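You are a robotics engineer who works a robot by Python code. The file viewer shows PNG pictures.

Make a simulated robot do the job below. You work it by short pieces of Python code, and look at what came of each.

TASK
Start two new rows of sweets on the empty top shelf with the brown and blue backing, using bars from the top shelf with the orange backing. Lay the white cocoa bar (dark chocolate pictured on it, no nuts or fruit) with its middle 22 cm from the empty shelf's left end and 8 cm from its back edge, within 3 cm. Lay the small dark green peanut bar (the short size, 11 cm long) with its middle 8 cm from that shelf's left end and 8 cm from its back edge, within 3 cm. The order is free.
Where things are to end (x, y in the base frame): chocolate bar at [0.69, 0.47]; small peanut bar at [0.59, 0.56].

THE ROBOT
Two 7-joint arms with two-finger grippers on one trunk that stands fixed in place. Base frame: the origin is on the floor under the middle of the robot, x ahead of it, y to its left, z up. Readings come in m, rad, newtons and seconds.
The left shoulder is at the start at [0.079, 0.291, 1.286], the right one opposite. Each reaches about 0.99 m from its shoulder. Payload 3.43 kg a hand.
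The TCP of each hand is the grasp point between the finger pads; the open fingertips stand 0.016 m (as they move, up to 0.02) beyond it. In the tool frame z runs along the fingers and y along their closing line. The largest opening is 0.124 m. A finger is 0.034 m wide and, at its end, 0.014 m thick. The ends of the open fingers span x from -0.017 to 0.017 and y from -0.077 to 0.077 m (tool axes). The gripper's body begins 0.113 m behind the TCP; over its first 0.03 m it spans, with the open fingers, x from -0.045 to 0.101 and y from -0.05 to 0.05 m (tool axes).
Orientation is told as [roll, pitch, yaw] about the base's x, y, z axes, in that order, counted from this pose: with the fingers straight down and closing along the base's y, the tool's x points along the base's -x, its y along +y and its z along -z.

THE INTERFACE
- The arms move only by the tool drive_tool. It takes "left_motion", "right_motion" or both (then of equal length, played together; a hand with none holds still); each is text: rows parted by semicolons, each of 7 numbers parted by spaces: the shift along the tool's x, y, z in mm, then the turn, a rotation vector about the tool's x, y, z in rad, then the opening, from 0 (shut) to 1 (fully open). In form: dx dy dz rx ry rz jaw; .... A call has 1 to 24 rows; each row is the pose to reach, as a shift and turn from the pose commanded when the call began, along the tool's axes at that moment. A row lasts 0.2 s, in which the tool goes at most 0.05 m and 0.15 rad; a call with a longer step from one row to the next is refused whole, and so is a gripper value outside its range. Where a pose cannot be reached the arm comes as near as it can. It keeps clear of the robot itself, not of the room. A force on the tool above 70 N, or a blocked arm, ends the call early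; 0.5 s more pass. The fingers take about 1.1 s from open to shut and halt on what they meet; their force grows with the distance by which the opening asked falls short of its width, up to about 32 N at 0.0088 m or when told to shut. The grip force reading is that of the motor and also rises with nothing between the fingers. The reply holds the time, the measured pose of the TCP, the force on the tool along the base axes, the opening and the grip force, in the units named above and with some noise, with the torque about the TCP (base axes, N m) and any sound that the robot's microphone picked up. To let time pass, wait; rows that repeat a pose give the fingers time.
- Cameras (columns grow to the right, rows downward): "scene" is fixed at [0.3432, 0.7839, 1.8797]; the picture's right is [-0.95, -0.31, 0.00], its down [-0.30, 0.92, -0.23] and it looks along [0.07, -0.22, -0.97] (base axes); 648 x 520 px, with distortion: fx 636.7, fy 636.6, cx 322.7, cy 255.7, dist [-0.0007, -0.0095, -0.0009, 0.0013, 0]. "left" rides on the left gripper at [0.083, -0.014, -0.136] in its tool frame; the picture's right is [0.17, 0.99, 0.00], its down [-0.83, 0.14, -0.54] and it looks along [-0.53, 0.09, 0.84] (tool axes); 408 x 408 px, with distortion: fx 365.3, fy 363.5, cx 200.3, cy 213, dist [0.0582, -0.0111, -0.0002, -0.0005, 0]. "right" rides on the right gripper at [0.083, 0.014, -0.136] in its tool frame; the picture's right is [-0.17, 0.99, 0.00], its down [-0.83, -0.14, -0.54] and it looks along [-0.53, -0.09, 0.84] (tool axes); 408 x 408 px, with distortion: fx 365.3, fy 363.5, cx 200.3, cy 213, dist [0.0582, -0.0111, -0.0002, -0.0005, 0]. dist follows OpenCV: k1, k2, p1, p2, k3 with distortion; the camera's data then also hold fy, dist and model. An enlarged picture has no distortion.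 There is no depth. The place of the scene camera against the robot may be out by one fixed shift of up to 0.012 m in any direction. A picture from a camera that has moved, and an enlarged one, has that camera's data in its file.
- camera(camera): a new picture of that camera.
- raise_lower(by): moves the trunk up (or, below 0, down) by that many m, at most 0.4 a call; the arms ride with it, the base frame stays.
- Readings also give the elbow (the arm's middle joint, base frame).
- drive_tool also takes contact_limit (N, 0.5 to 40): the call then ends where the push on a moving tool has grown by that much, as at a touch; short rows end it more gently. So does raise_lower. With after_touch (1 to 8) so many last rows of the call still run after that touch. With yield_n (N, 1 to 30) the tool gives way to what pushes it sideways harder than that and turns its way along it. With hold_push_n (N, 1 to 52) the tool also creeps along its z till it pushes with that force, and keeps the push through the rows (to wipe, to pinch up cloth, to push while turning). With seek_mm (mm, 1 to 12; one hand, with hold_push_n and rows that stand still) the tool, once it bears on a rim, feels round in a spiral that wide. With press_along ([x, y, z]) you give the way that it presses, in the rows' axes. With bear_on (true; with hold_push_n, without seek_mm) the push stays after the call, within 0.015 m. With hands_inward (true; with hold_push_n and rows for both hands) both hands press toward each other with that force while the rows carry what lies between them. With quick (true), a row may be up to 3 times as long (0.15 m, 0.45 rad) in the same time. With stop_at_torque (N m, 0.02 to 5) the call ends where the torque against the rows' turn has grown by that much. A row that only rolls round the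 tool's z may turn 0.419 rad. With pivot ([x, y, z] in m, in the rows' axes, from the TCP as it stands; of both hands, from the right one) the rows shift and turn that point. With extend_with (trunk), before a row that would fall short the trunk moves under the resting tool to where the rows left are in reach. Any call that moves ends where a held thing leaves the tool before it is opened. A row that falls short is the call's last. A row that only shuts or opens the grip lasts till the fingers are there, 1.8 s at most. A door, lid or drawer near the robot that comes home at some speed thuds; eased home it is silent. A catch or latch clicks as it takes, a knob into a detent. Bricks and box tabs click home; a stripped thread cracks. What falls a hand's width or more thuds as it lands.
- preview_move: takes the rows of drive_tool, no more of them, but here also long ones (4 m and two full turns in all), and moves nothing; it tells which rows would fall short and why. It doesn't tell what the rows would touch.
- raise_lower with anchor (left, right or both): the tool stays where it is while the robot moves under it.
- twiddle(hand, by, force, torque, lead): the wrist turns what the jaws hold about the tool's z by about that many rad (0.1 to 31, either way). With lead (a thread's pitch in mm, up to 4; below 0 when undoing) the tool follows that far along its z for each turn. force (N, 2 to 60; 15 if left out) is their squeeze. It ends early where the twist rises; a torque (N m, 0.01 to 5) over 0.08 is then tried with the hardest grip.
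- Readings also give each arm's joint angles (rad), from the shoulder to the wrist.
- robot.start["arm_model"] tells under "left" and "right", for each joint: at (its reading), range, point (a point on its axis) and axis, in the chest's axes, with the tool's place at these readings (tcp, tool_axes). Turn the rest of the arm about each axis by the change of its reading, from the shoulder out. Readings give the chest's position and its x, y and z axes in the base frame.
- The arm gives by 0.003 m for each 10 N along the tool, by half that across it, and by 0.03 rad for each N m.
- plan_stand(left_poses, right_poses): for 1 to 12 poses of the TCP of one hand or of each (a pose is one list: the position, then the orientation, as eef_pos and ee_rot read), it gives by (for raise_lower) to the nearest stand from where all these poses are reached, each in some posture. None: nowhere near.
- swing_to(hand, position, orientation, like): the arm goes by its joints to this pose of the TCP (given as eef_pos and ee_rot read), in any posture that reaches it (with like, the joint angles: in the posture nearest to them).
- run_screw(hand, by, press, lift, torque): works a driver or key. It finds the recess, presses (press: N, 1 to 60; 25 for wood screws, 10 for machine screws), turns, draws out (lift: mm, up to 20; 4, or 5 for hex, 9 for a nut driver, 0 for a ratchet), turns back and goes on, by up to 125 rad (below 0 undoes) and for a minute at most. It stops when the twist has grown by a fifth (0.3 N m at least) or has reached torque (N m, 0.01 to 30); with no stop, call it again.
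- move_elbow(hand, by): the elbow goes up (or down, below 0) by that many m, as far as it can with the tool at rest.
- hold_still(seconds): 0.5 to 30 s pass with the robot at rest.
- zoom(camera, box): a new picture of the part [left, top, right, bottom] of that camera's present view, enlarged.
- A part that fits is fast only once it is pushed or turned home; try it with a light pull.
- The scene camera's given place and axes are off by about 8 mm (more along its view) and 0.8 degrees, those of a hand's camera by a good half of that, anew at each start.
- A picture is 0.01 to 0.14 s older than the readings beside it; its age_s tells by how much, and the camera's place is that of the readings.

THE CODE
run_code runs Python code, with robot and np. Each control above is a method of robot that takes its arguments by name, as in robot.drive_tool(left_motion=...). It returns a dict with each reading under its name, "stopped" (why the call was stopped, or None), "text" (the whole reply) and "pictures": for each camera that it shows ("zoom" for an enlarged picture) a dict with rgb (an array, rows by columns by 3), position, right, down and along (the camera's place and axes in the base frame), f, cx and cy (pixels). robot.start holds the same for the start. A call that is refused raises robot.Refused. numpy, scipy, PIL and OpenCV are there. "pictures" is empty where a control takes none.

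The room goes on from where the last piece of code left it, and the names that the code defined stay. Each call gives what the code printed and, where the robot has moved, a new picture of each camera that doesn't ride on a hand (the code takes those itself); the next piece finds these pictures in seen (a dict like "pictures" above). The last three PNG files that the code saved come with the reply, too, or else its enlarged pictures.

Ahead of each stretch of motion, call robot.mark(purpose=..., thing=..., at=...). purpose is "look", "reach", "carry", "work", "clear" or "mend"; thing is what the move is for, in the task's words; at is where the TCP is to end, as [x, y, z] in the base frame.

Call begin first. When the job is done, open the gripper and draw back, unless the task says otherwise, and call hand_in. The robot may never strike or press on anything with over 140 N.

Request:
begin()

```text
The code runs in /workdir/runs/start0.
t: 0.0
left_eef_pos: [0.4748, 0.5416, 1.2156]
left_ee_rot: [0.0, 0.0, -0.001]
left_ft_force: [0.2, -0.1, -0.3]
left_wrist_torque: [-0.02, 0.02, -0.02]
left_opening: 0.1241
left_finger_force: 0.1
left_joint angles: [0.227, 2.363, 0.272, 1.728, -1.332, 0.733, 2.042]
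left_elbow: [0.1826, 0.5561, 1.5491]
right_eef_pos: [0.4327, 0.0244, 1.136]
right_ee_rot: [-0.001, -0.001, 0.0]
right_ft_force: [-0.4, 0.0, -0.3]
right_wrist_torque: [0.02, -0.03, 0.02]
right_opening: 0.1242
right_finger_force: 0.1
right_joint angles: [2.552, 0.0, -1.578, 1.78, -1.456, 0.476, -2.908]
right_elbow: [0.4132, -0.2588, 1.4668]
trunk travel left (down, up): [-0.442, 0.149]
chest position: [0.0608, -0.0001, 1.2947]
chest axes: [[0.8816, 0.0, -0.472], [0.0, 1.0, 0.0], [0.472, 0.0, 0.8816]]
at 0 s; pictures: scene
```

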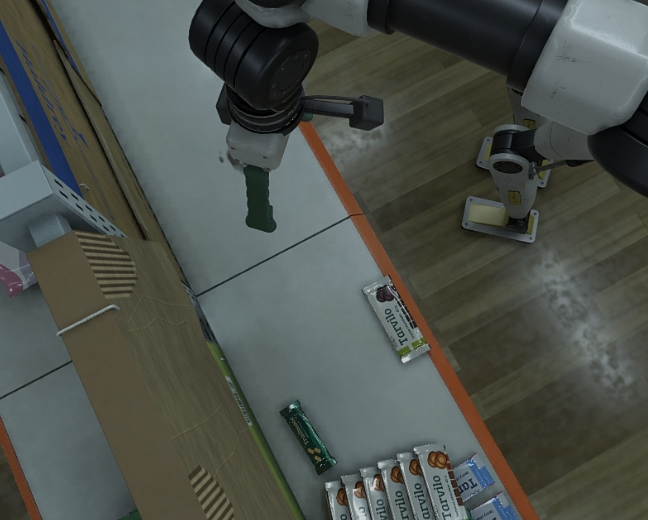

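```python
from PIL import Image
import json
print({k:(v if k not in('pictures',) else None) for k,v in robot.start.items()})
for c in ['scene','left','right']:
    r=robot.camera(camera=c)
    p=r['pictures'][c]
    print(c,{k:v for k,v in p.items() if k!='rgb'})
    im=Image.fromarray(p['rgb']); im=im.resize((im.width*2,im.height*2),Image.LANCZOS); im.save(c+'.png')
```

```text
{'stopped': None, 'text': 't: 0.0\nleft_eef_pos: [0.4748, 0.5416, 1.2156]\nleft_ee_rot: [0.0, 0.0, -0.001]\nleft_ft_force: [0.2, -0.1, -0.3]\nleft_wrist_torque: [-0.02, 0.02, -0.02]\nleft_opening: 0.1241\nleft_finger_force: 0.1\nleft_joint angles: [0.227, 2.363, 0.272, 1.728, -1.332, 0.733, 2.042]\nleft_elbow: [0.1826, 0.5561, 1.5491]\nright_eef_pos: [0.4327, 0.0244, 1.136]\nright_ee_rot: [-0.001, -0.001, 0.0]\nright_ft_force: [-0.4, 0.0, -0.3]\nright_wrist_torque: [0.02, -0.03, 0.02]\nright_opening: 0.1242\nright_finger_force: 0.1\nright_joint angles: [2.552, 0.0, -1.578, 1.78, -1.456, 0.476, -2.908]\nright_elbow: [0.4132, -0.2588, 1.4668]\ntrunk travel left (down, up): [-0.442, 0.149]\nchest position: [0.0608, -0.0001, 1.2947]\nchest axes: [[0.8816, 0.0, -0.472], [0.0, 1.0, 0.0], [0.472, 0.0, 0.8816]]', 't': 0.0, 'left_eef_pos': [0.4748, 0.5416, 1.2156], 'left_ee_rot': [0.0, 0.0, -0.001], 'left_ft_force': [0.2, -0.1, -0.3], 'left_wrist_torque': [-0.02, 0.02, -0.02], 'left_opening': 0.1241, 'left_finger_force': 0.1, 'left_joint angles': [0.227, 2.363, 0.272, 1.728, -1.332, 0.733, 2.042], 'left_elbow': [0.1826, 0.5561, 1.5491], 'right_eef_pos': [0.4327, 0.0244, 1.136], 'right_ee_rot': [-0.001, -0.001, 0.0], 'right_ft_force': [-0.4, 0.0, -0.3], 'right_wrist_torque': [0.02, -0.03, 0.02], 'right_opening': 0.1242, 'right_finger_force': 0.1, 'right_joint angles': [2.552, 0.0, -1.578, 1.78, -1.456, 0.476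, -2.908], 'right_elbow': [0.4132, -0.2588, 1.4668], 'trunk travel left (down, up)': [-0.442, 0.149], 'chest position': [0.0608, -0.0001, 1.2947], 'chest axes': [[0.8816, 0.0, -0.472], [0.0, 1.0, 0.0], [0.472, 0.0, 0.8816]], 'pictures': None, 'arm_model': {'left': {'at': [0.22777, 2.3637, 0.27245, 1.72823, -1.33204, 0.73234, 2.04134], 'range': [[-1.15192, 2.96706], [-0.40143, 2.56563], [-2.56563, 2.56563], [0.03491, 2.51327], [-1.46608, 1.46608], [-2.00713, 2.00713], [-3.00197, 3.00197]], 'point': [[0.02, 0.216, 0.0], [0.02, 0.291, 0.0], [0.0014, 0.372, 0.0801], [-0.0131, 0.5549, 0.2799], [0.2364, 0.4938, 0.383], [0.286, 0.5417, 0.3419], [0.312, 0.5417, 0.2934]], 'axis': [[0.0, -1.0, 0.0], [0.9742, 0.0, 0.2258], [0.1608, -0.7018, -0.694], [0.4148, 0.6861, -0.5977], [0.0184, -0.663, -0.7484], [-0.7858, 0.4532, -0.4208], [-0.472, 0.0002, 0.8816]], 'slides': [False, False, False, False, False, False, False], 'tcp': [0.4016, 0.5416, 0.1259], 'tool_axes': [[-0.8816, -0.0001, -0.472], [0.0, 1.0, -0.0002], [0.472, -0.0002, -0.8816]]}, 'right': {'at': [2.55237, 0.0007, -1.57778, 1.77989, -1.45491, 0.4763, -2.90702], 'range': [[-1.15192, 2.96706], [-0.40143, 2.56563], [-2.56563, 2.56563], [0.03491, 2.51327], [-1.46608, 1.46608], [-2.00713, 2.00713], [-3.00197, 3.00197]], 'point': [[0.02, -0.2161, 0.0], [0.02, -0.291, 0.0], [0.0842, -0.2911, 0.096], [0.234, -0.2591, 0.3198], [0.2215, 0.0165, 0.2976], [0.2868, 0.025, 0.2516], [0.3128, 0.025, 0.2032]], 'axis': [[0.0, -1.0, 0.0], [0.8314, 0.0, -0.5557], [0.5557, -0.0007, 0.8314], [-0.8314, 0.007, 0.5557], [0.5449, 0.2069, 0.8126], [-0.2047, 0.9726, -0.1103], [0.4728, -0.0004, -0.8811]], 'slides': [False, False, False, False, False, False, False], 'tcp': [0.4026, 0.0249, 0.0358], 'tool_axes': [[-0.8811, -0.0002, -0.4728], [0.0, 1.0, -0.0005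], [0.4728, -0.0004, -0.8811]]}}}
scene {'position': array([0.3432, 0.7839, 1.8797]), 'right': array([-0.9495, -0.3136,  0.    ]), 'down': array([-0.3049,  0.9232, -0.2341]), 'along': array([ 0.0734, -0.2223, -0.9722]), 'f': 636.7, 'cx': 322.7, 'cy': 255.7, 'fy': 636.6, 'dist': array([-0.0007, -0.0095, -0.0009,  0.0013,  0.    ]), 'model': 'radial', 'age_s': 0.097}
left {'position': array([0.3916, 0.5276, 1.3513]), 'right': array([-1.653e-01,  9.863e-01, -2.000e-04]), 'down': array([0.8307, 0.1394, 0.539 ]), 'along': array([ 0.5315,  0.0889, -0.8423]), 'f': 365.3, 'cx': 200.3, 'cy': 213.0, 'fy': 363.5, 'dist': array([ 0.0582, -0.0111, -0.0002, -0.0005,  0.    ]), 'model': 'radial', 'age_s': 0.042}
right {'position': array([0.3497, 0.0385, 1.2729]), 'right': array([ 1.654e-01,  9.862e-01, -6.000e-04]), 'down': array([ 0.8303, -0.139 ,  0.5398]), 'along': array([ 0.5322, -0.0898, -0.8418]), 'f': 365.3, 'cx': 200.3, 'cy': 213.0, 'fy': 363.5, 'dist': array([ 0.0582, -0.0111, -0.0002, -0.0005,  0.    ]), 'model': 'radial', 'age_s': 0.044}
at 0 s; pictures: scene.png, left.png, right.png
```

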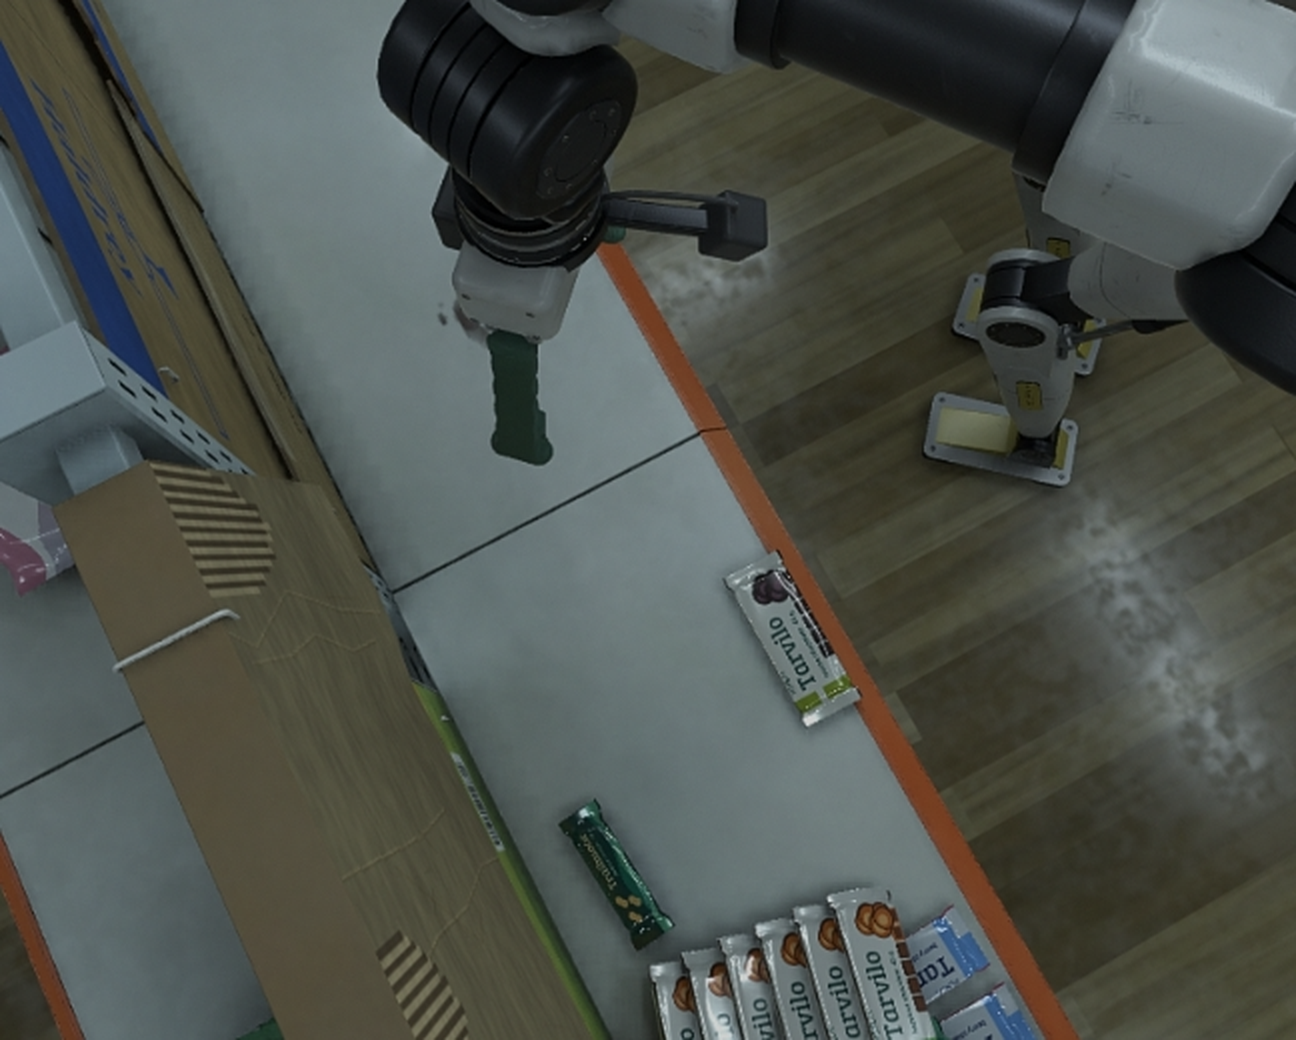

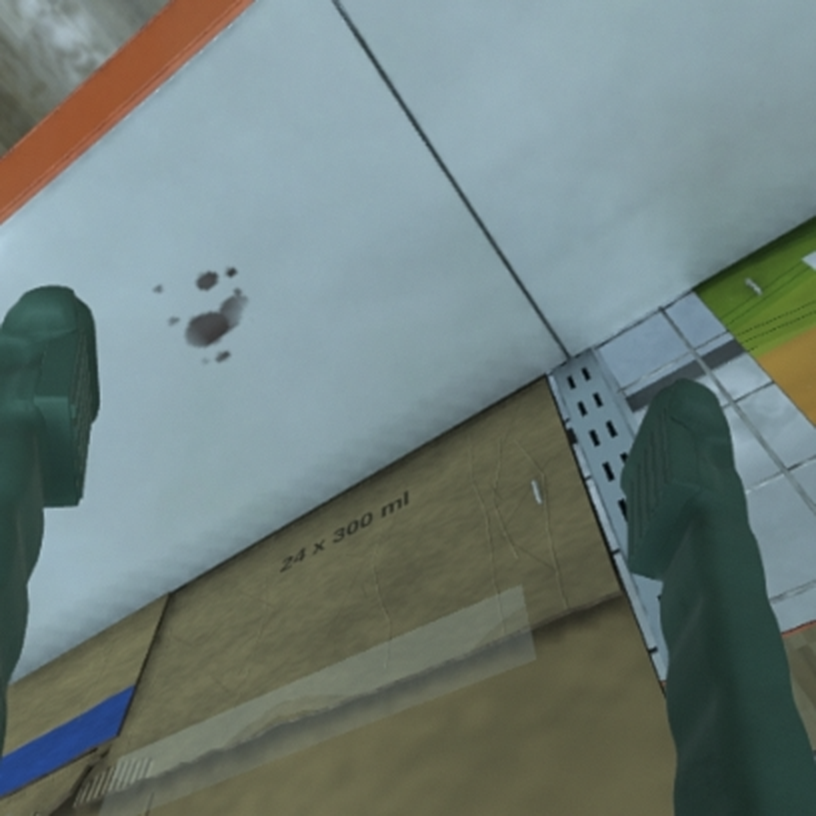

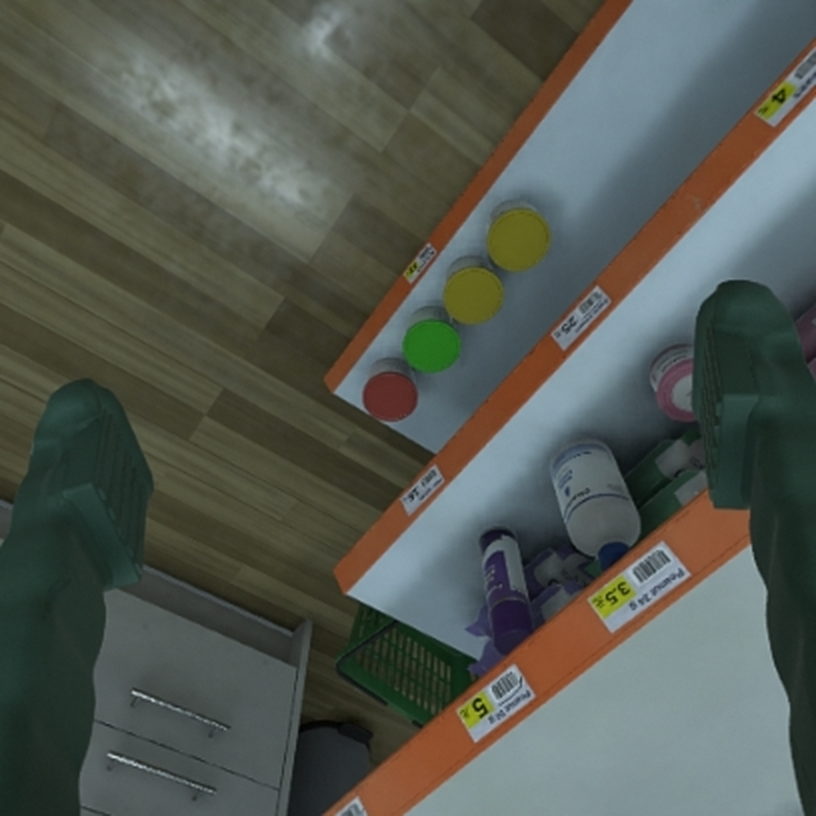

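```python
P0={c:robot.camera(camera=c)['pictures'][c] for c in ['scene','left','right']}
Z={}
for n,b in dict(choc=[340,265,450,375],pea=[255,385,365,495],rest=[310,400,530,520]).items():
    r=robot.zoom(camera='scene',box=b); p=r['pictures']['zoom']; Z[n]=p
    print(n,p['rgb'].shape,{k:v for k,v in p.items() if k!='rgb'})
    Image.fromarray(p['rgb']).save(n+'.png')
```

```text
choc (520, 648, 3) {'position': array([0.3432, 0.7839, 1.8797]), 'right': array([-0.9495, -0.3136,  0.    ]), 'down': array([-0.3049,  0.9232, -0.2341]), 'along': array([ 0.0734, -0.2223, -0.9722]), 'f': 3004.0, 'cx': -16.9, 'cy': -43.8, 'age_s': 0.097}
pea (520, 648, 3) {'position': array([0.3432, 0.7839, 1.8797]), 'right': array([-0.9495, -0.3136,  0.    ]), 'down': array([-0.3049,  0.9232, -0.2341]), 'along': array([ 0.0734, -0.2223, -0.9722]), 'f': 2997.2, 'cx': 384.3, 'cy': -609.0, 'age_s': 0.097}
rest (520, 648, 3) {'position': array([0.3432, 0.7839, 1.8797]), 'right': array([-0.9495, -0.3136,  0.    ]), 'down': array([-0.3049,  0.9232, -0.2341]), 'along': array([ 0.0734, -0.2223, -0.9722]), 'f': 1874.9, 'cx': 37.7, 'cy': -270.0, 'age_s': 0.097}
at 0 s; pictures: choc.png, pea.png, rest.png
```

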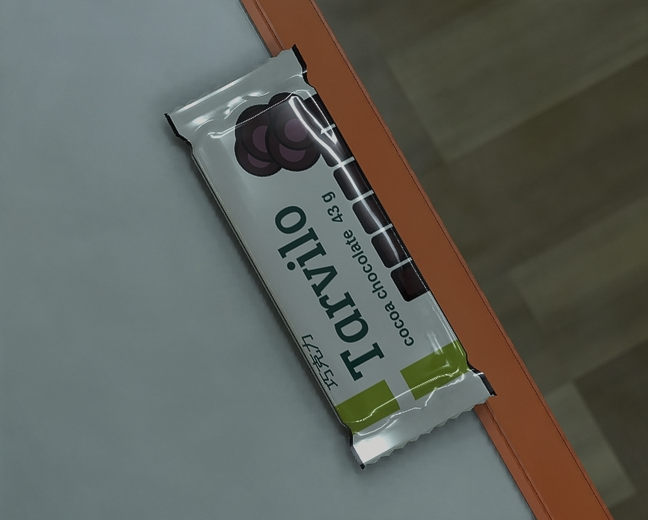

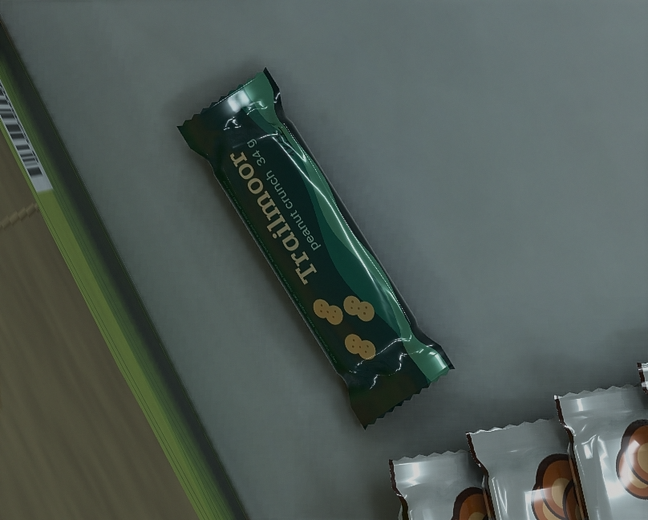

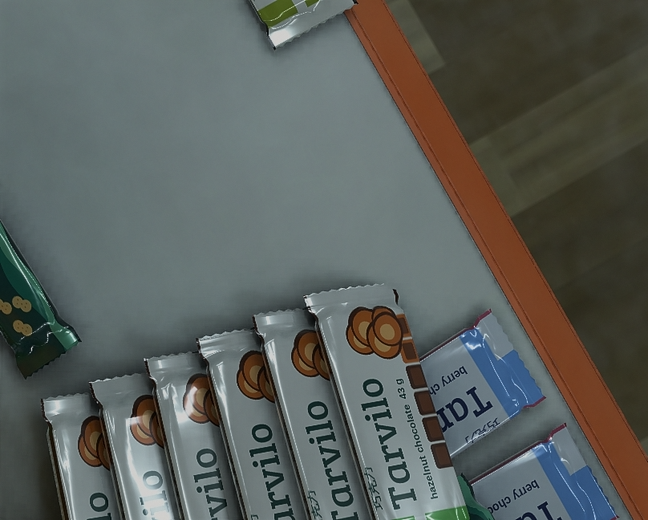

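```python
import cv2
from scipy.spatial.transform import Rotation as Rot
def ray(p,u,v):
    K=np.array([[p['f'],0,p['cx']],[0,p.get('fy',p['f']),p['cy']],[0,0,1]])
    d=p.get('dist',None)
    x,y=cv2.undistortPoints(np.array([[[u,v]]],float),K,None if d is None else np.array(d))[0,0]
    r=x*p['right']+y*p['down']+p['along']
    return np.array(p['position']),r/np.linalg.norm(r)
def onz(p,u,v,z):
    o,r=ray(p,u,v); return o+r*(z-o[2])/r[2]
def proj(p,X):
    d=np.array(X)-p['position']; c=np.array([d@p['right'],d@p['down'],d@p['along']])
    K=np.array([[p['f'],0,p['cx']],[0,p.get('fy',p['f']),p['cy']],[0,0,1]])
    return cv2.projectPoints(c[None],np.zeros(3),np.zeros(3),K,np.array(p.get('dist',np.zeros(5)),float))[0][0,0]
def tri(*rs):
    A=np.zeros((3,3));b=np.zeros(3)
    for o,r in rs:
        M=np.eye(3)-np.outer(r,r);A+=M;b+=M@o
    X=np.linalg.solve(A,b)
    return X,[np.linalg.norm(np.cross(X-o,r)) for o,r in rs]
np.set_printoptions(precision=4,suppress=True)
S,L,R_=P0['scene'],P0['left'],P0['right']
print(tri(ray(S,196.5,296),ray(L,285,178.5)))
print(tri(ray(S,221,160),ray(L,111,178)))
for n,(c,b) in dict(a=('scene',[160,120,290,320]),b=('scene',[280,110,400,230]),c=('left',[50,100,150,200])).items():
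    p=robot.zoom(camera=c,box=b)['pictures']['zoom'];Z[n]=p;Image.fromarray(p['rgb']).save(n+'.png')
```

```text
(array([0.5889, 0.6805, 0.9095]), [np.float64(0.00792798617383346), np.float64(0.007927986173833534)])
(array([0.6285, 0.4541, 0.9103]), [np.float64(0.008744955885055024), np.float64(0.008744955885054792)])
at 0 s; pictures: a.png, b.png, c.png
```

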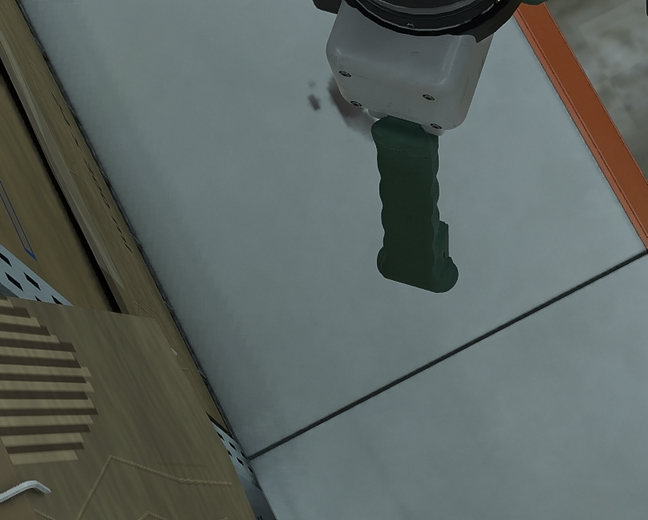

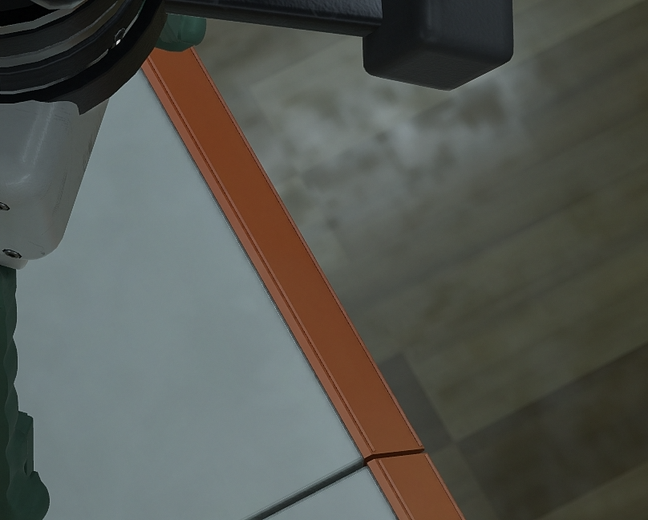

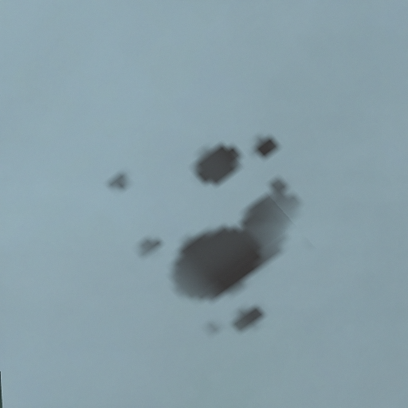

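```python
for z in [0.88,0.91,0.94]:
    print('z',z)
    sb=onz(Z['a'],249,459,z); sf=onz(Z['b'],364,461,z)
    print('seam back, front (scene)',sb,sf,np.linalg.norm(sb-sf),np.degrees(np.arctan2(*(sb-sf)[[1,0]])))
    lb=onz(L,285,178.5,z); lf=onz(L,167.5,0,z); print('left cam',lb,lf,np.degrees(np.arctan2(*(lb-lf)[[1,0]])))
    print('left cam front', onz(L,0,112,z),onz(L,127,0,z),'back',onz(L,84,297,z),onz(L,274,187,z),onz(L,407,108,z))
    print('right cam front', onz(R_,206,407,z),onz(R_,374,272,z))
    for n,cs in dict(choc=[(166,115),(295,45),(495,394),(363,468)],pea=[(178,127),(266,68),(454,368),(365,428)]).items():
        c=np.array([onz(Z[n],*q,z+0.008) for q in cs]); ax=(c[2]+c[3]-c[0]-c[1])/2
        print(n,c.mean(0),'len',np.linalg.norm(ax),'w',np.linalg.norm(c[1]-c[0]),'ang',np.degrees(np.arctan2(ax[1],ax[0])))
```

```text
z 0.88
seam back, front (scene) [0.5889 0.6823 0.88  ] [0.3981 0.4789 0.88  ] 0.2788719124312316 46.81377454841163
left cam [0.6104 0.6878 0.88  ] [0.4195 0.4957 0.88  ] 45.18718803191645
left cam front [0.5794 0.2994 0.88  ] [0.4272 0.4519 0.88  ] back [0.8991 0.4028 0.88  ] [0.6265 0.6761 0.88  ] [0.4886 0.8102 0.88  ]
right cam front [ 1.0337 -0.0654  0.88  ] [0.736 0.221 0.88 ]
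choc [0.2775 0.6174 0.888 ] len 0.13267862006987938 w 0.04996094360934166 ang 136.46622756134843
pea [0.3513 0.83   0.888 ] len 0.11002687854337953 w 0.033645236666505395 ang 141.44790730239023
z 0.91
seam back, front (scene) [0.5815 0.6853 0.91  ] [0.3964 0.4881 0.91  ] 0.27050324445790264 46.81377454841163
left cam [0.5965 0.6776 0.91  ] [0.4178 0.4977 0.91  ] 45.18718803191644
left cam front [0.5675 0.3139 0.91  ] [0.4249 0.4567 0.91  ] back [0.8668 0.4107 0.91  ] [0.6115 0.6666 0.91  ] [0.4824 0.7922 0.91  ]
right cam front [ 0.9815 -0.0575  0.91  ] [0.7065 0.207  0.91  ]
choc [0.2795 0.6224 0.918 ] len 0.128664947989516 w 0.04844957090763729 ang 136.46622756134843
pea [0.351  0.8286 0.918 ] len 0.10669844619861656 w 0.03262743178600211 ang 141.4479073023903
z 0.94
seam back, front (scene) [0.5742 0.6884 0.94  ] [0.3948 0.4972 0.94  ] 0.26213457648457367 46.81377454841163
left cam [0.5825 0.6674 0.94  ] [0.416  0.4997 0.94  ] 45.187188031916456
left cam front [0.5555 0.3284 0.94  ] [0.4227 0.4616 0.94  ] back [0.8345 0.4187 0.94  ] [0.5966 0.6572 0.94  ] [0.4762 0.7742 0.94  ]
right cam front [ 0.9293 -0.0496  0.94  ] [0.677  0.1931 0.94  ]
choc [0.2815 0.6274 0.948 ] len 0.1246512759091526 w 0.04693819820593288 ang 136.46622756134843
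pea [0.3508 0.8272 0.948 ] len 0.10337001385385372 w 0.03160962690549869 ang 141.44790730239026
at 0 s; pictures: none, as the robot has not moved
```

```python
from scipy.spatial.transform import Slerp
from scipy.interpolate import CubicSpline
R0=np.diag([-1.,1,-1])
def Rof(rpy): return Rot.from_euler('xyz',rpy).as_matrix()@R0
def rpy_of(R): return Rot.from_matrix(R@R0.T).as_euler('xyz')
eS=np.array([1,-1,0])/2**.5; eD=np.array([1,1,0])/2**.5; eZ=np.array([0,0,1.])
def Rg(yaw,tilt=0):
    # tilt>0: fingers point toward the shelf's back, wrist leans toward the aisle
    return Rof([0,0,np.radians(yaw)])@Rot.from_rotvec([-np.radians(tilt),0,0]).as_matrix()
st=dict(p=np.array(robot.start['left_eef_pos']),R=Rof(robot.start['left_ee_rot']),g=1.0)
def rows_of(poses):
    out=[]
    for p,R,g in poses:
        d=st['R'].T@(p-st['p'])*1000; rv=Rot.from_matrix(st['R'].T@R).as_rotvec()
        out.append('%.2f %.2f %.2f %.4f %.4f %.4f %.3f'%(*d,*rv,g))
    return '; '.join(out)
def bez(ctrl,n=400):
    t=np.linspace(0,1,n)[:,None]; P=[np.array(c,float)[None] for c in ctrl]
    while len(P)>1: P=[(1-t)*a+t*b for a,b in zip(P[:-1],P[1:])]
    return P[0]
def path(ctrl,R1,g1,n,rspan=(0,1)):
    C=bez([st['p']]+list(ctrl)); s=np.r_[0,np.cumsum(np.linalg.norm(np.diff(C,axis=0),axis=1))]
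    sl=Slerp([0,1],Rot.from_matrix([st['R'],R1])); out=[]
    for i in range(1,n+1):
        t=i/n; u=0.25*t+0.75*(0.5-0.5*np.cos(np.pi*t))
        p=np.array([np.interp(u*s[-1],s,C[:,k]) for k in range(3)])
        w=float(np.clip((u-rspan[0])/(rspan[1]-rspan[0]),0,1))
        out.append((p,sl(w).as_matrix(),st['g']+(g1-st['g'])*u))
    return out
def show(r):
    print('stopped',r['stopped'],'t',r['t'])
    for k in ['left_eef_pos','left_ee_rot','left_ft_force','left_wrist_torque','left_opening','left_finger_force','left_joint angles','left_elbow']: print(' ',k,r[k])
    for l in r['text'].split('\n'):
        if not l.startswith(('left_','right_','t:','trunk','chest')): print(' >',l)
def go(poses,**kw):
    r=robot.drive_tool(left_motion=rows_of(poses),**kw)
    if r['stopped'] is None: st.update(p=poses[-1][0],R=poses[-1][1],g=poses[-1][2])
    else: st.update(p=np.array(r['left_eef_pos']),R=Rof(r['left_ee_rot']))
    show(r); return r
def snap(name,cam='left',k=2):
    p=robot.camera(camera=cam)['pictures'][cam]; im=Image.fromarray(p['rgb']); im.resize((im.width*k,im.height*k),Image.LANCZOS).save(name+'.png'); return p
print(Rg(-45,10)[:,2])
pp=path([[0.33,0.60,1.19],[0.289,0.621,1.02]],Rg(-45),0.62,10)
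print(robot.preview_move(left_motion=rows_of(pp))['text'])
print(robot.plan_stand(left_poses=[[0.289,0.621,0.93,*rpy_of(Rg(-45))],[0.69,0.47,0.93,*rpy_of(Rg(-45,8))],[0.362,0.82,0.93,*rpy_of(Rg(-40,10))],[0.59,0.56,0.93,*rpy_of(Rg(-45,10))]])['text'])
def ond(p,u,v,d):
    o,r=ray(p,u,v); return o+r*(d-o@eD)/(r@eD)
for q in [(75,232),(28,252),(160,242),(210,343),(40,162),(0,60),(82,195),(55,40),(148,238)]:
    X=ond(S,*q,0.895); print(q,X,X@eS)
```

```text
[ 0.1228  0.1228 -0.9848]
every row is in reach
by: -0.1
(75, 232) [0.54   0.7258 1.4629] -0.13139175108693602
(28, 252) [0.508  0.7577 1.5693] -0.17653401122835907
(160, 242) [0.6213 0.6444 1.0466] -0.016369476652647236
(210, 343) [0.5165 0.7492 1.0085] -0.16455248393191071
(40, 162) [0.5759 0.6898 1.4761] -0.08052023159410905
(0, 60) [0.6406 0.6251 1.4679] 0.010923002970432482
(82, 195) [0.58   0.6857 1.3929] -0.07476211425025901
(55, 40) [0.8034 0.4623 1.1676] 0.24115775181780405
(148, 238) [0.6058 0.6599 1.1397] -0.038286458329104545
at 0 s; pictures: scene
```

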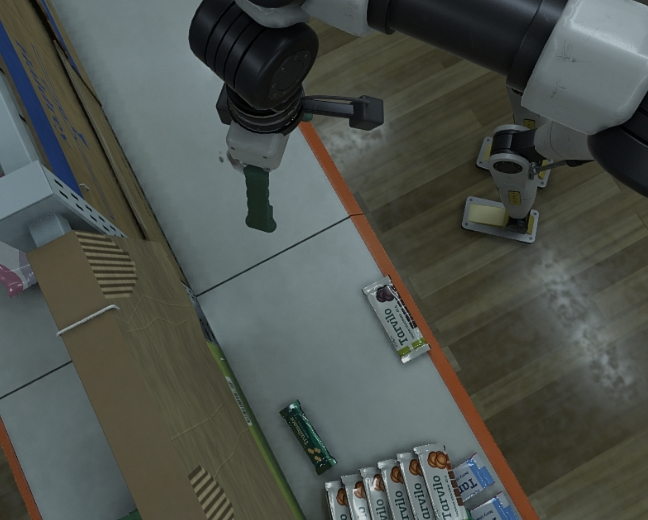

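```python
for nm,p,y in [('cg',[0.289,0.621,0.93],-45),('cp',[0.69,0.47,0.93],-45),('pg',[0.362,0.82,0.93],-40),('pp',[0.59,0.56,0.93],-45)]:
    for t in [0,5,10,15]:
        print(nm,t,robot.plan_stand(left_poses=[[*p,*rpy_of(Rg(y,t))]])['text'])
AM=robot.start['arm_model']['left']
def fk(q,cp,ca):
    ca=np.array(ca).T; Rm=np.eye(3); tr=np.zeros(3); pts=[];axs=[]
    for i in range(7):
        a=np.array(AM['axis'][i]);a=a/np.linalg.norm(a); p=np.array(AM['point'][i])
        pts.append(Rm@p+tr); axs.append(Rm@a)
        Ri=Rot.from_rotvec(a*(q[i]-AM['at'][i])).as_matrix()
        tr=Rm@(p-Ri@p)+tr; Rm=Rm@Ri
    T=Rm@np.array(AM['tcp'])+tr; Rt=Rm@np.array(AM['tool_axes']).T
    return ca@T+cp, ca@Rt, np.array(pts)@ca.T+cp, np.array(axs)@ca.T
cp=np.array(robot.start['chest position']);ca=robot.start['chest axes']
print(fk(robot.start['left_joint angles'],cp,ca))
```

```text
cg 0 by: 0.0
cg 5 by: 0.0
cg 10 by: 0.0
cg 15 by: 0.0
cp 0 by: -0.2
cp 5 by: -0.2
cp 10 by: -0.1
cp 15 by: 0.0
pg 0 by: -0.1
pg 5 by: 0.0
pg 10 by: 0.0
pg 15 by: 0.0
pp 0 by: 0.0
pp 5 by: 0.0
pp 10 by: 0.0
pp 15 by: 0.0
(array([0.4741, 0.5415, 1.2156]), array([[-1.    , -0.0014, -0.0012],
       [-0.0014,  1.    , -0.0014],
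       [ 0.0012, -0.0014, -1.    ]]), array([[0.0784, 0.2159, 1.2853],
       [0.0784, 0.2909, 1.2853],
       [0.0999, 0.372 , 1.3646],
       [0.1815, 0.555 , 1.5474],
       [0.4502, 0.4941, 1.5203],
       [0.4744, 0.5419, 1.4606],
       [0.4744, 0.5419, 1.4056]]), array([[ 0.    , -1.    ,  0.    ],
       [ 0.9652,  0.    , -0.2615],
       [-0.1862, -0.7023, -0.6871],
       [ 0.0824,  0.6857, -0.7232],
       [-0.3372, -0.6636, -0.6678],
       [-0.8917,  0.4526,  0.0004],
       [ 0.0012,  0.0014,  1.    ]]))
at 0 s; pictures: scene
```

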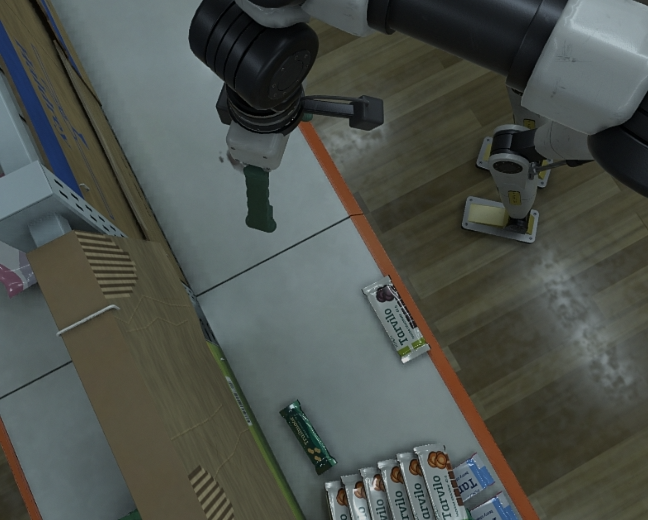

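```python
from scipy.optimize import least_squares
lo,hi=np.array(AM['range']).T
def ik(p,R,q0,cp,ca,w=0.003):
    def f(q):
        T,Rt,_,_=fk(q,cp,ca)
        return np.r_[T-p,0.2*Rot.from_matrix(Rt@R.T).as_rotvec(),w*(q-q0)]
    s=least_squares(f,np.clip(q0,lo+.021,hi-.021),bounds=(lo+.02,hi-.02)); return s.x,np.linalg.norm(s.fun[:6])
q0=np.array(robot.start['left_joint angles'])
for nm,p,y in [('cg',[0.289,0.621,0.93],-45),('cp',[0.69,0.47,0.93],-45),('pg',[0.362,0.82,0.93],-40),('pp',[0.59,0.56,0.93],-45)]:
    for t in [0,5,10,15]:
        q,e=ik(np.array(p),Rg(y,t),q0,cp,ca); pts=fk(q,cp,ca)[2]
        print(nm,t,q,round(e,4),'elbow',pts[3],'d',pts[3:]@eD)
print(robot.plan_stand(left_poses=[[0.289,0.621,0.93,*rpy_of(Rg(-45))],[0.289,0.621,1.03,*rpy_of(Rg(-45))],[0.688,0.462,0.935,*rpy_of(Rg(-45,3))],[0.362,0.82,0.93,*rpy_of(Rg(-40,10))],[0.59,0.56,0.93,*rpy_of(Rg(-45,10))]])['text'])
```

```text
cg 0 [ 0.4533  2.122  -0.7335  2.1457 -0.6577  0.1143  1.2096] 0.0002 elbow [0.1093 0.63   1.4674] d [0.5227 0.6351 0.6437 0.6437]
cg 5 [ 0.4829  2.1403 -0.7874  2.213  -0.6019 -0.011   1.2249] 0.0002 elbow [0.1027 0.6273 1.4733] d [0.5161 0.6161 0.6223 0.6271]
cg 10 [ 0.5047  2.1519 -0.8379  2.2751 -0.5483 -0.1425  1.2303] 0.0002 elbow [0.0974 0.6257 1.4767] d [0.5113 0.5979 0.6012 0.6107]
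cg 15 [ 0.5196  2.1562 -0.8875  2.3318 -0.493  -0.28    1.2242] 0.0003 elbow [0.0933 0.6254 1.4775] d [0.5082 0.5805 0.5803 0.5946]
cp 0 [-0.9356  2.5456  1.0351  0.9437 -1.2563  0.3582  1.1598] 0.0015 elbow [0.4113 0.484  1.3168] d [0.6331 0.7927 0.8188 0.8191]
cp 5 [-0.819   2.5456  0.8079  1.1401 -1.0621  0.3572  1.3657] 0.0004 elbow [0.4045 0.4877 1.3491] d [0.6308 0.7646 0.7986 0.8035]
cp 10 [-0.7613  2.5456  0.7215  1.2668 -0.977   0.2657  1.4797] 0.0002 elbow [0.3998 0.4893 1.3656] d [0.6287 0.7434 0.7776 0.7872]
cp 15 [-0.7301  2.5456  0.6833  1.3637 -0.9408  0.1519  1.5577] 0.0001 elbow [0.3969 0.4901 1.3747] d [0.6272 0.7245 0.7568 0.7711]
pg 0 [ 0.0019  1.9881 -0.3869  1.3219 -0.736   0.5572  0.9006] 0.0001 elbow [0.1728 0.6476 1.3991] d [0.5801 0.805  0.8358 0.8359]
pg 5 [ 0.1473  1.9886 -0.5097  1.4326 -0.6728  0.4267  0.9478] 0.0001 elbow [0.1526 0.649  1.4092] d [0.5668 0.7832 0.8146 0.8194]
pg 10 [ 0.2394  2.0118 -0.6257  1.5348 -0.5748  0.3088  1.0042] 0.0001 elbow [0.1403 0.6469 1.4213] d [0.5567 0.7613 0.7936 0.8031]
pg 15 [ 0.292   2.0387 -0.718   1.6247 -0.4747  0.1896  1.0498] 0.0002 elbow [0.1328 0.6439 1.432 ] d [0.5492 0.7405 0.7728 0.787 ]
pp 0 [-0.5306  2.4167  0.2813  1.4349 -0.7086  0.506   1.4564] 0.0001 elbow [0.3453 0.5394 1.4122] d [0.6256 0.7744 0.8132 0.8132]
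pp 5 [-0.4958  2.3988  0.2821  1.526  -0.7082  0.3647  1.4942] 0.0 elbow [0.337  0.5446 1.4189] d [0.6234 0.7568 0.7918 0.7967]
pp 10 [-0.4696  2.3872  0.279   1.6096 -0.7069  0.2268  1.5332] 0.0 elbow [0.3309 0.548  1.4239] d [0.6215 0.7393 0.7707 0.7802]
pp 15 [-0.4523  2.3817  0.2742  1.6858 -0.7062  0.0912  1.5736] 0.0001 elbow [0.3273 0.5497 1.4273] d [0.6201 0.722  0.7498 0.7641]
by: -0.1
at 0 s; pictures: scene
```

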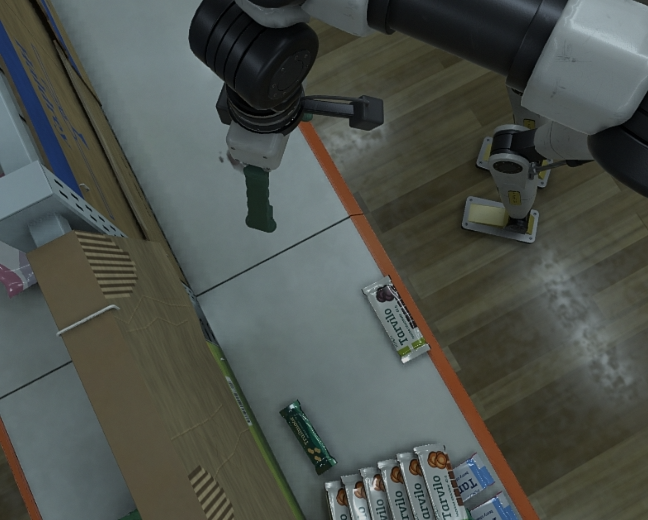

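```python
A=np.array
for t in [0,4,8]:
    route=[(A([0.289,0.621,1.02]),Rg(-45),.6),(A([0.289,0.621,0.935]),Rg(-45),.6),(A([0.289,0.621,0.99]),Rg(-45),.6),(A([0.5,0.53,1.0]),Rg(-45,t/2),.6),(A([0.688,0.465,0.99]),Rg(-45,t),.6),(A([0.688,0.465,0.935]),Rg(-45,t),.6),(A([0.67,0.45,1.02]),Rg(-45,t),.6),(A([0.35,0.81,1.02]),Rg(-40,10),.6),(A([0.362,0.82,0.935]),Rg(-40,10),.6),(A([0.35,0.81,1.0]),Rg(-40,10),.6),(A([0.59,0.56,0.935]),Rg(-45,10),.6)]
    print(t,robot.preview_move(left_motion=rows_of(route))['text'])
```

```text
0 every row is in reach
4 every row is in reach
8 every row is in reach
at 0 s; pictures: scene
```

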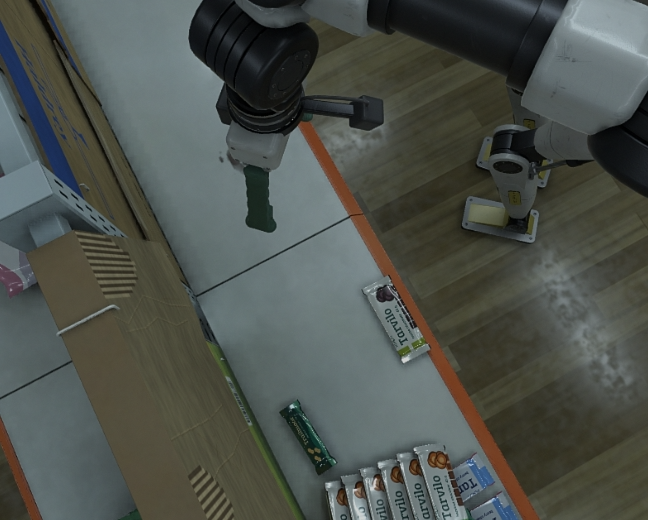

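```python
robot.mark(purpose='reach',thing='white cocoa bar',at=[0.289,0.621,0.94])
pp=path([[0.31,0.612,1.16],[0.287,0.622,1.03]],Rg(-45),0.62,10,rspan=(0,0.95))
r=go(pp)
L1=snap('l1')
print({k:v for k,v in L1.items() if k!='rgb'})
```

```text
stopped None t 2.6
  left_eef_pos [0.2856, 0.6205, 1.0323]
  left_ee_rot [-0.005, -0.001, -0.782]
  left_ft_force [0.7, 0.0, 0.8]
  left_wrist_torque [0.03, 0.0, 0.02]
  left_opening 0.0755
  left_finger_force 0.1
  left_joint angles [0.908, 2.124, -0.705, 2.178, -1.098, 0.291, 1.162]
  left_elbow [0.0269, 0.6291, 1.4629]
 > left joints allow a turn about the tool's z of: [4.189, -1.745]
{'position': array([0.2176, 0.6701, 1.1673]), 'right': array([ 0.5787,  0.8155, -0.0041]), 'down': array([ 0.6871, -0.4848,  0.5412]), 'along': array([ 0.4394, -0.3159, -0.841 ]), 'f': 365.3, 'cx': 200.3, 'cy': 213.0, 'fy': 363.5, 'dist': array([ 0.0582, -0.0111, -0.0002, -0.0005,  0.    ]), 'model': 'radial', 'age_s': 0.048}
at 3 s; pictures: scene, l1.png
```

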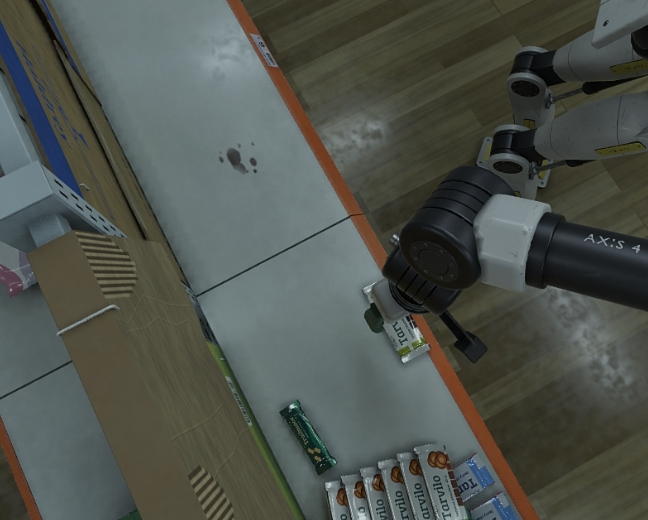

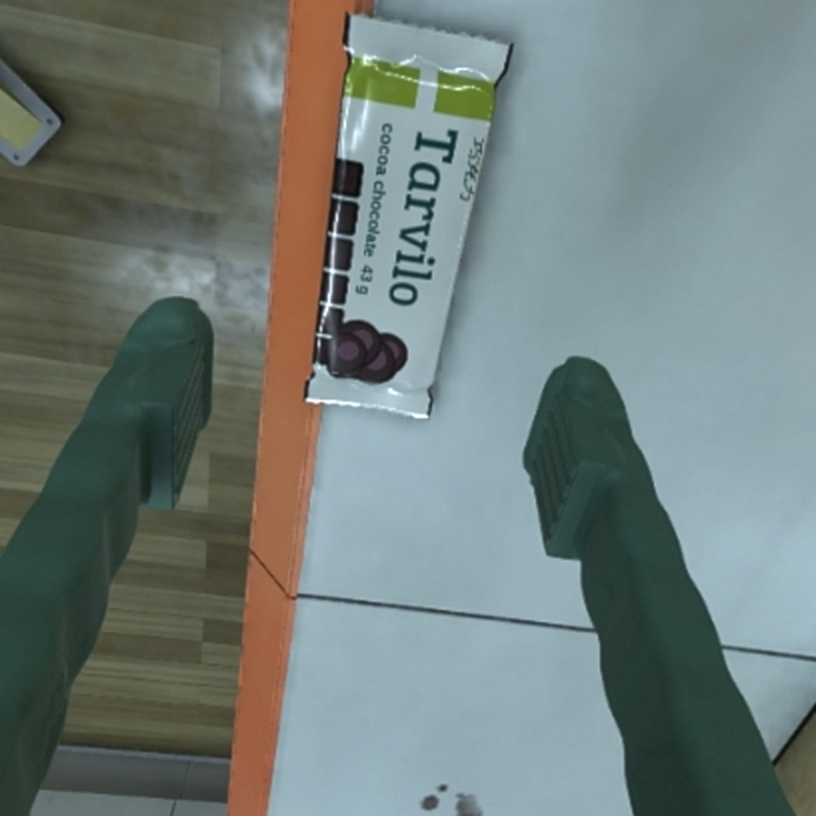

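```python
r=robot.camera(camera='left'); L1=r['pictures']['left']; print(r['text']); print(L1['position'])
for n,(c,b) in dict(d=('left',[100,0,320,220]),e=('left',[130,270,268,408]),f=('scene',[205,130,275,186])).items():
    p=robot.zoom(camera=c,box=b)['pictures']['zoom'];Z[n]=p;im=Image.fromarray(p['rgb']);im.resize((im.width*2,im.height*2),Image.LANCZOS).save(n+'.png')
def h(u,v): return (u-0.5)/2,(v-0.5)/2
print(tri(ray(L,*h(207,280)),ray(L1,*h(430,802))))
print(tri(ray(L,*h(231,272)),ray(L1,*h(442,788))))
for z in [0.90,0.91,0.92,0.93,0.94]:
    print(z,'seam s',[round(onz(L,*h(*q),z)@eS,4) for q in[(570,357),(335,0)]],[round(onz(L1,*h(*q),z)@eS,4) for q in[(815,659),(297,596)]],'front d',[round(onz(L,*h(*q),z)@eD,4) for q in[(0,224),(254,0)]],[round(onz(L1,*h(*q),z)@eD,4) for q in[(268,815),(297,596),(375,0)]])
```

```text
taken
[0.2176 0.6701 1.1673]
(array([0.5779, 0.4357, 0.9168]), [np.float64(0.000997434610686864), np.float64(0.000997434610686801)])
(array([0.5698, 0.45  , 0.9172]), [np.float64(0.0012419741700545697), np.float64(0.0012419741700547703)])
0.9 seam s [np.float64(-0.0564), np.float64(-0.0556)] [np.float64(-0.042), np.float64(-0.0394)] front d [np.float64(0.6222), np.float64(0.6225)] [np.float64(0.621), np.float64(0.6205), np.float64(0.6209)]
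0.91 seam s [np.float64(-0.0573), np.float64(-0.0565)] [np.float64(-0.0524), np.float64(-0.0499)] front d [np.float64(0.6229), np.float64(0.6231)] [np.float64(0.6212), np.float64(0.6208), np.float64(0.6211)]
0.92 seam s [np.float64(-0.0582), np.float64(-0.0574)] [np.float64(-0.0628), np.float64(-0.0604)] front d [np.float64(0.6235), np.float64(0.6237)] [np.float64(0.6215), np.float64(0.621), np.float64(0.6214)]
0.93 seam s [np.float64(-0.059), np.float64(-0.0583)] [np.float64(-0.0732), np.float64(-0.0709)] front d [np.float64(0.6241), np.float64(0.6243)] [np.float64(0.6217), np.float64(0.6213), np.float64(0.6216)]
0.94 seam s [np.float64(-0.0599), np.float64(-0.0592)] [np.float64(-0.0836), np.float64(-0.0814)] front d [np.float64(0.6247), np.float64(0.625)] [np.float64(0.622), np.float64(0.6216), np.float64(0.6219)]
at 3 s; pictures: d.png, e.png, f.png
```

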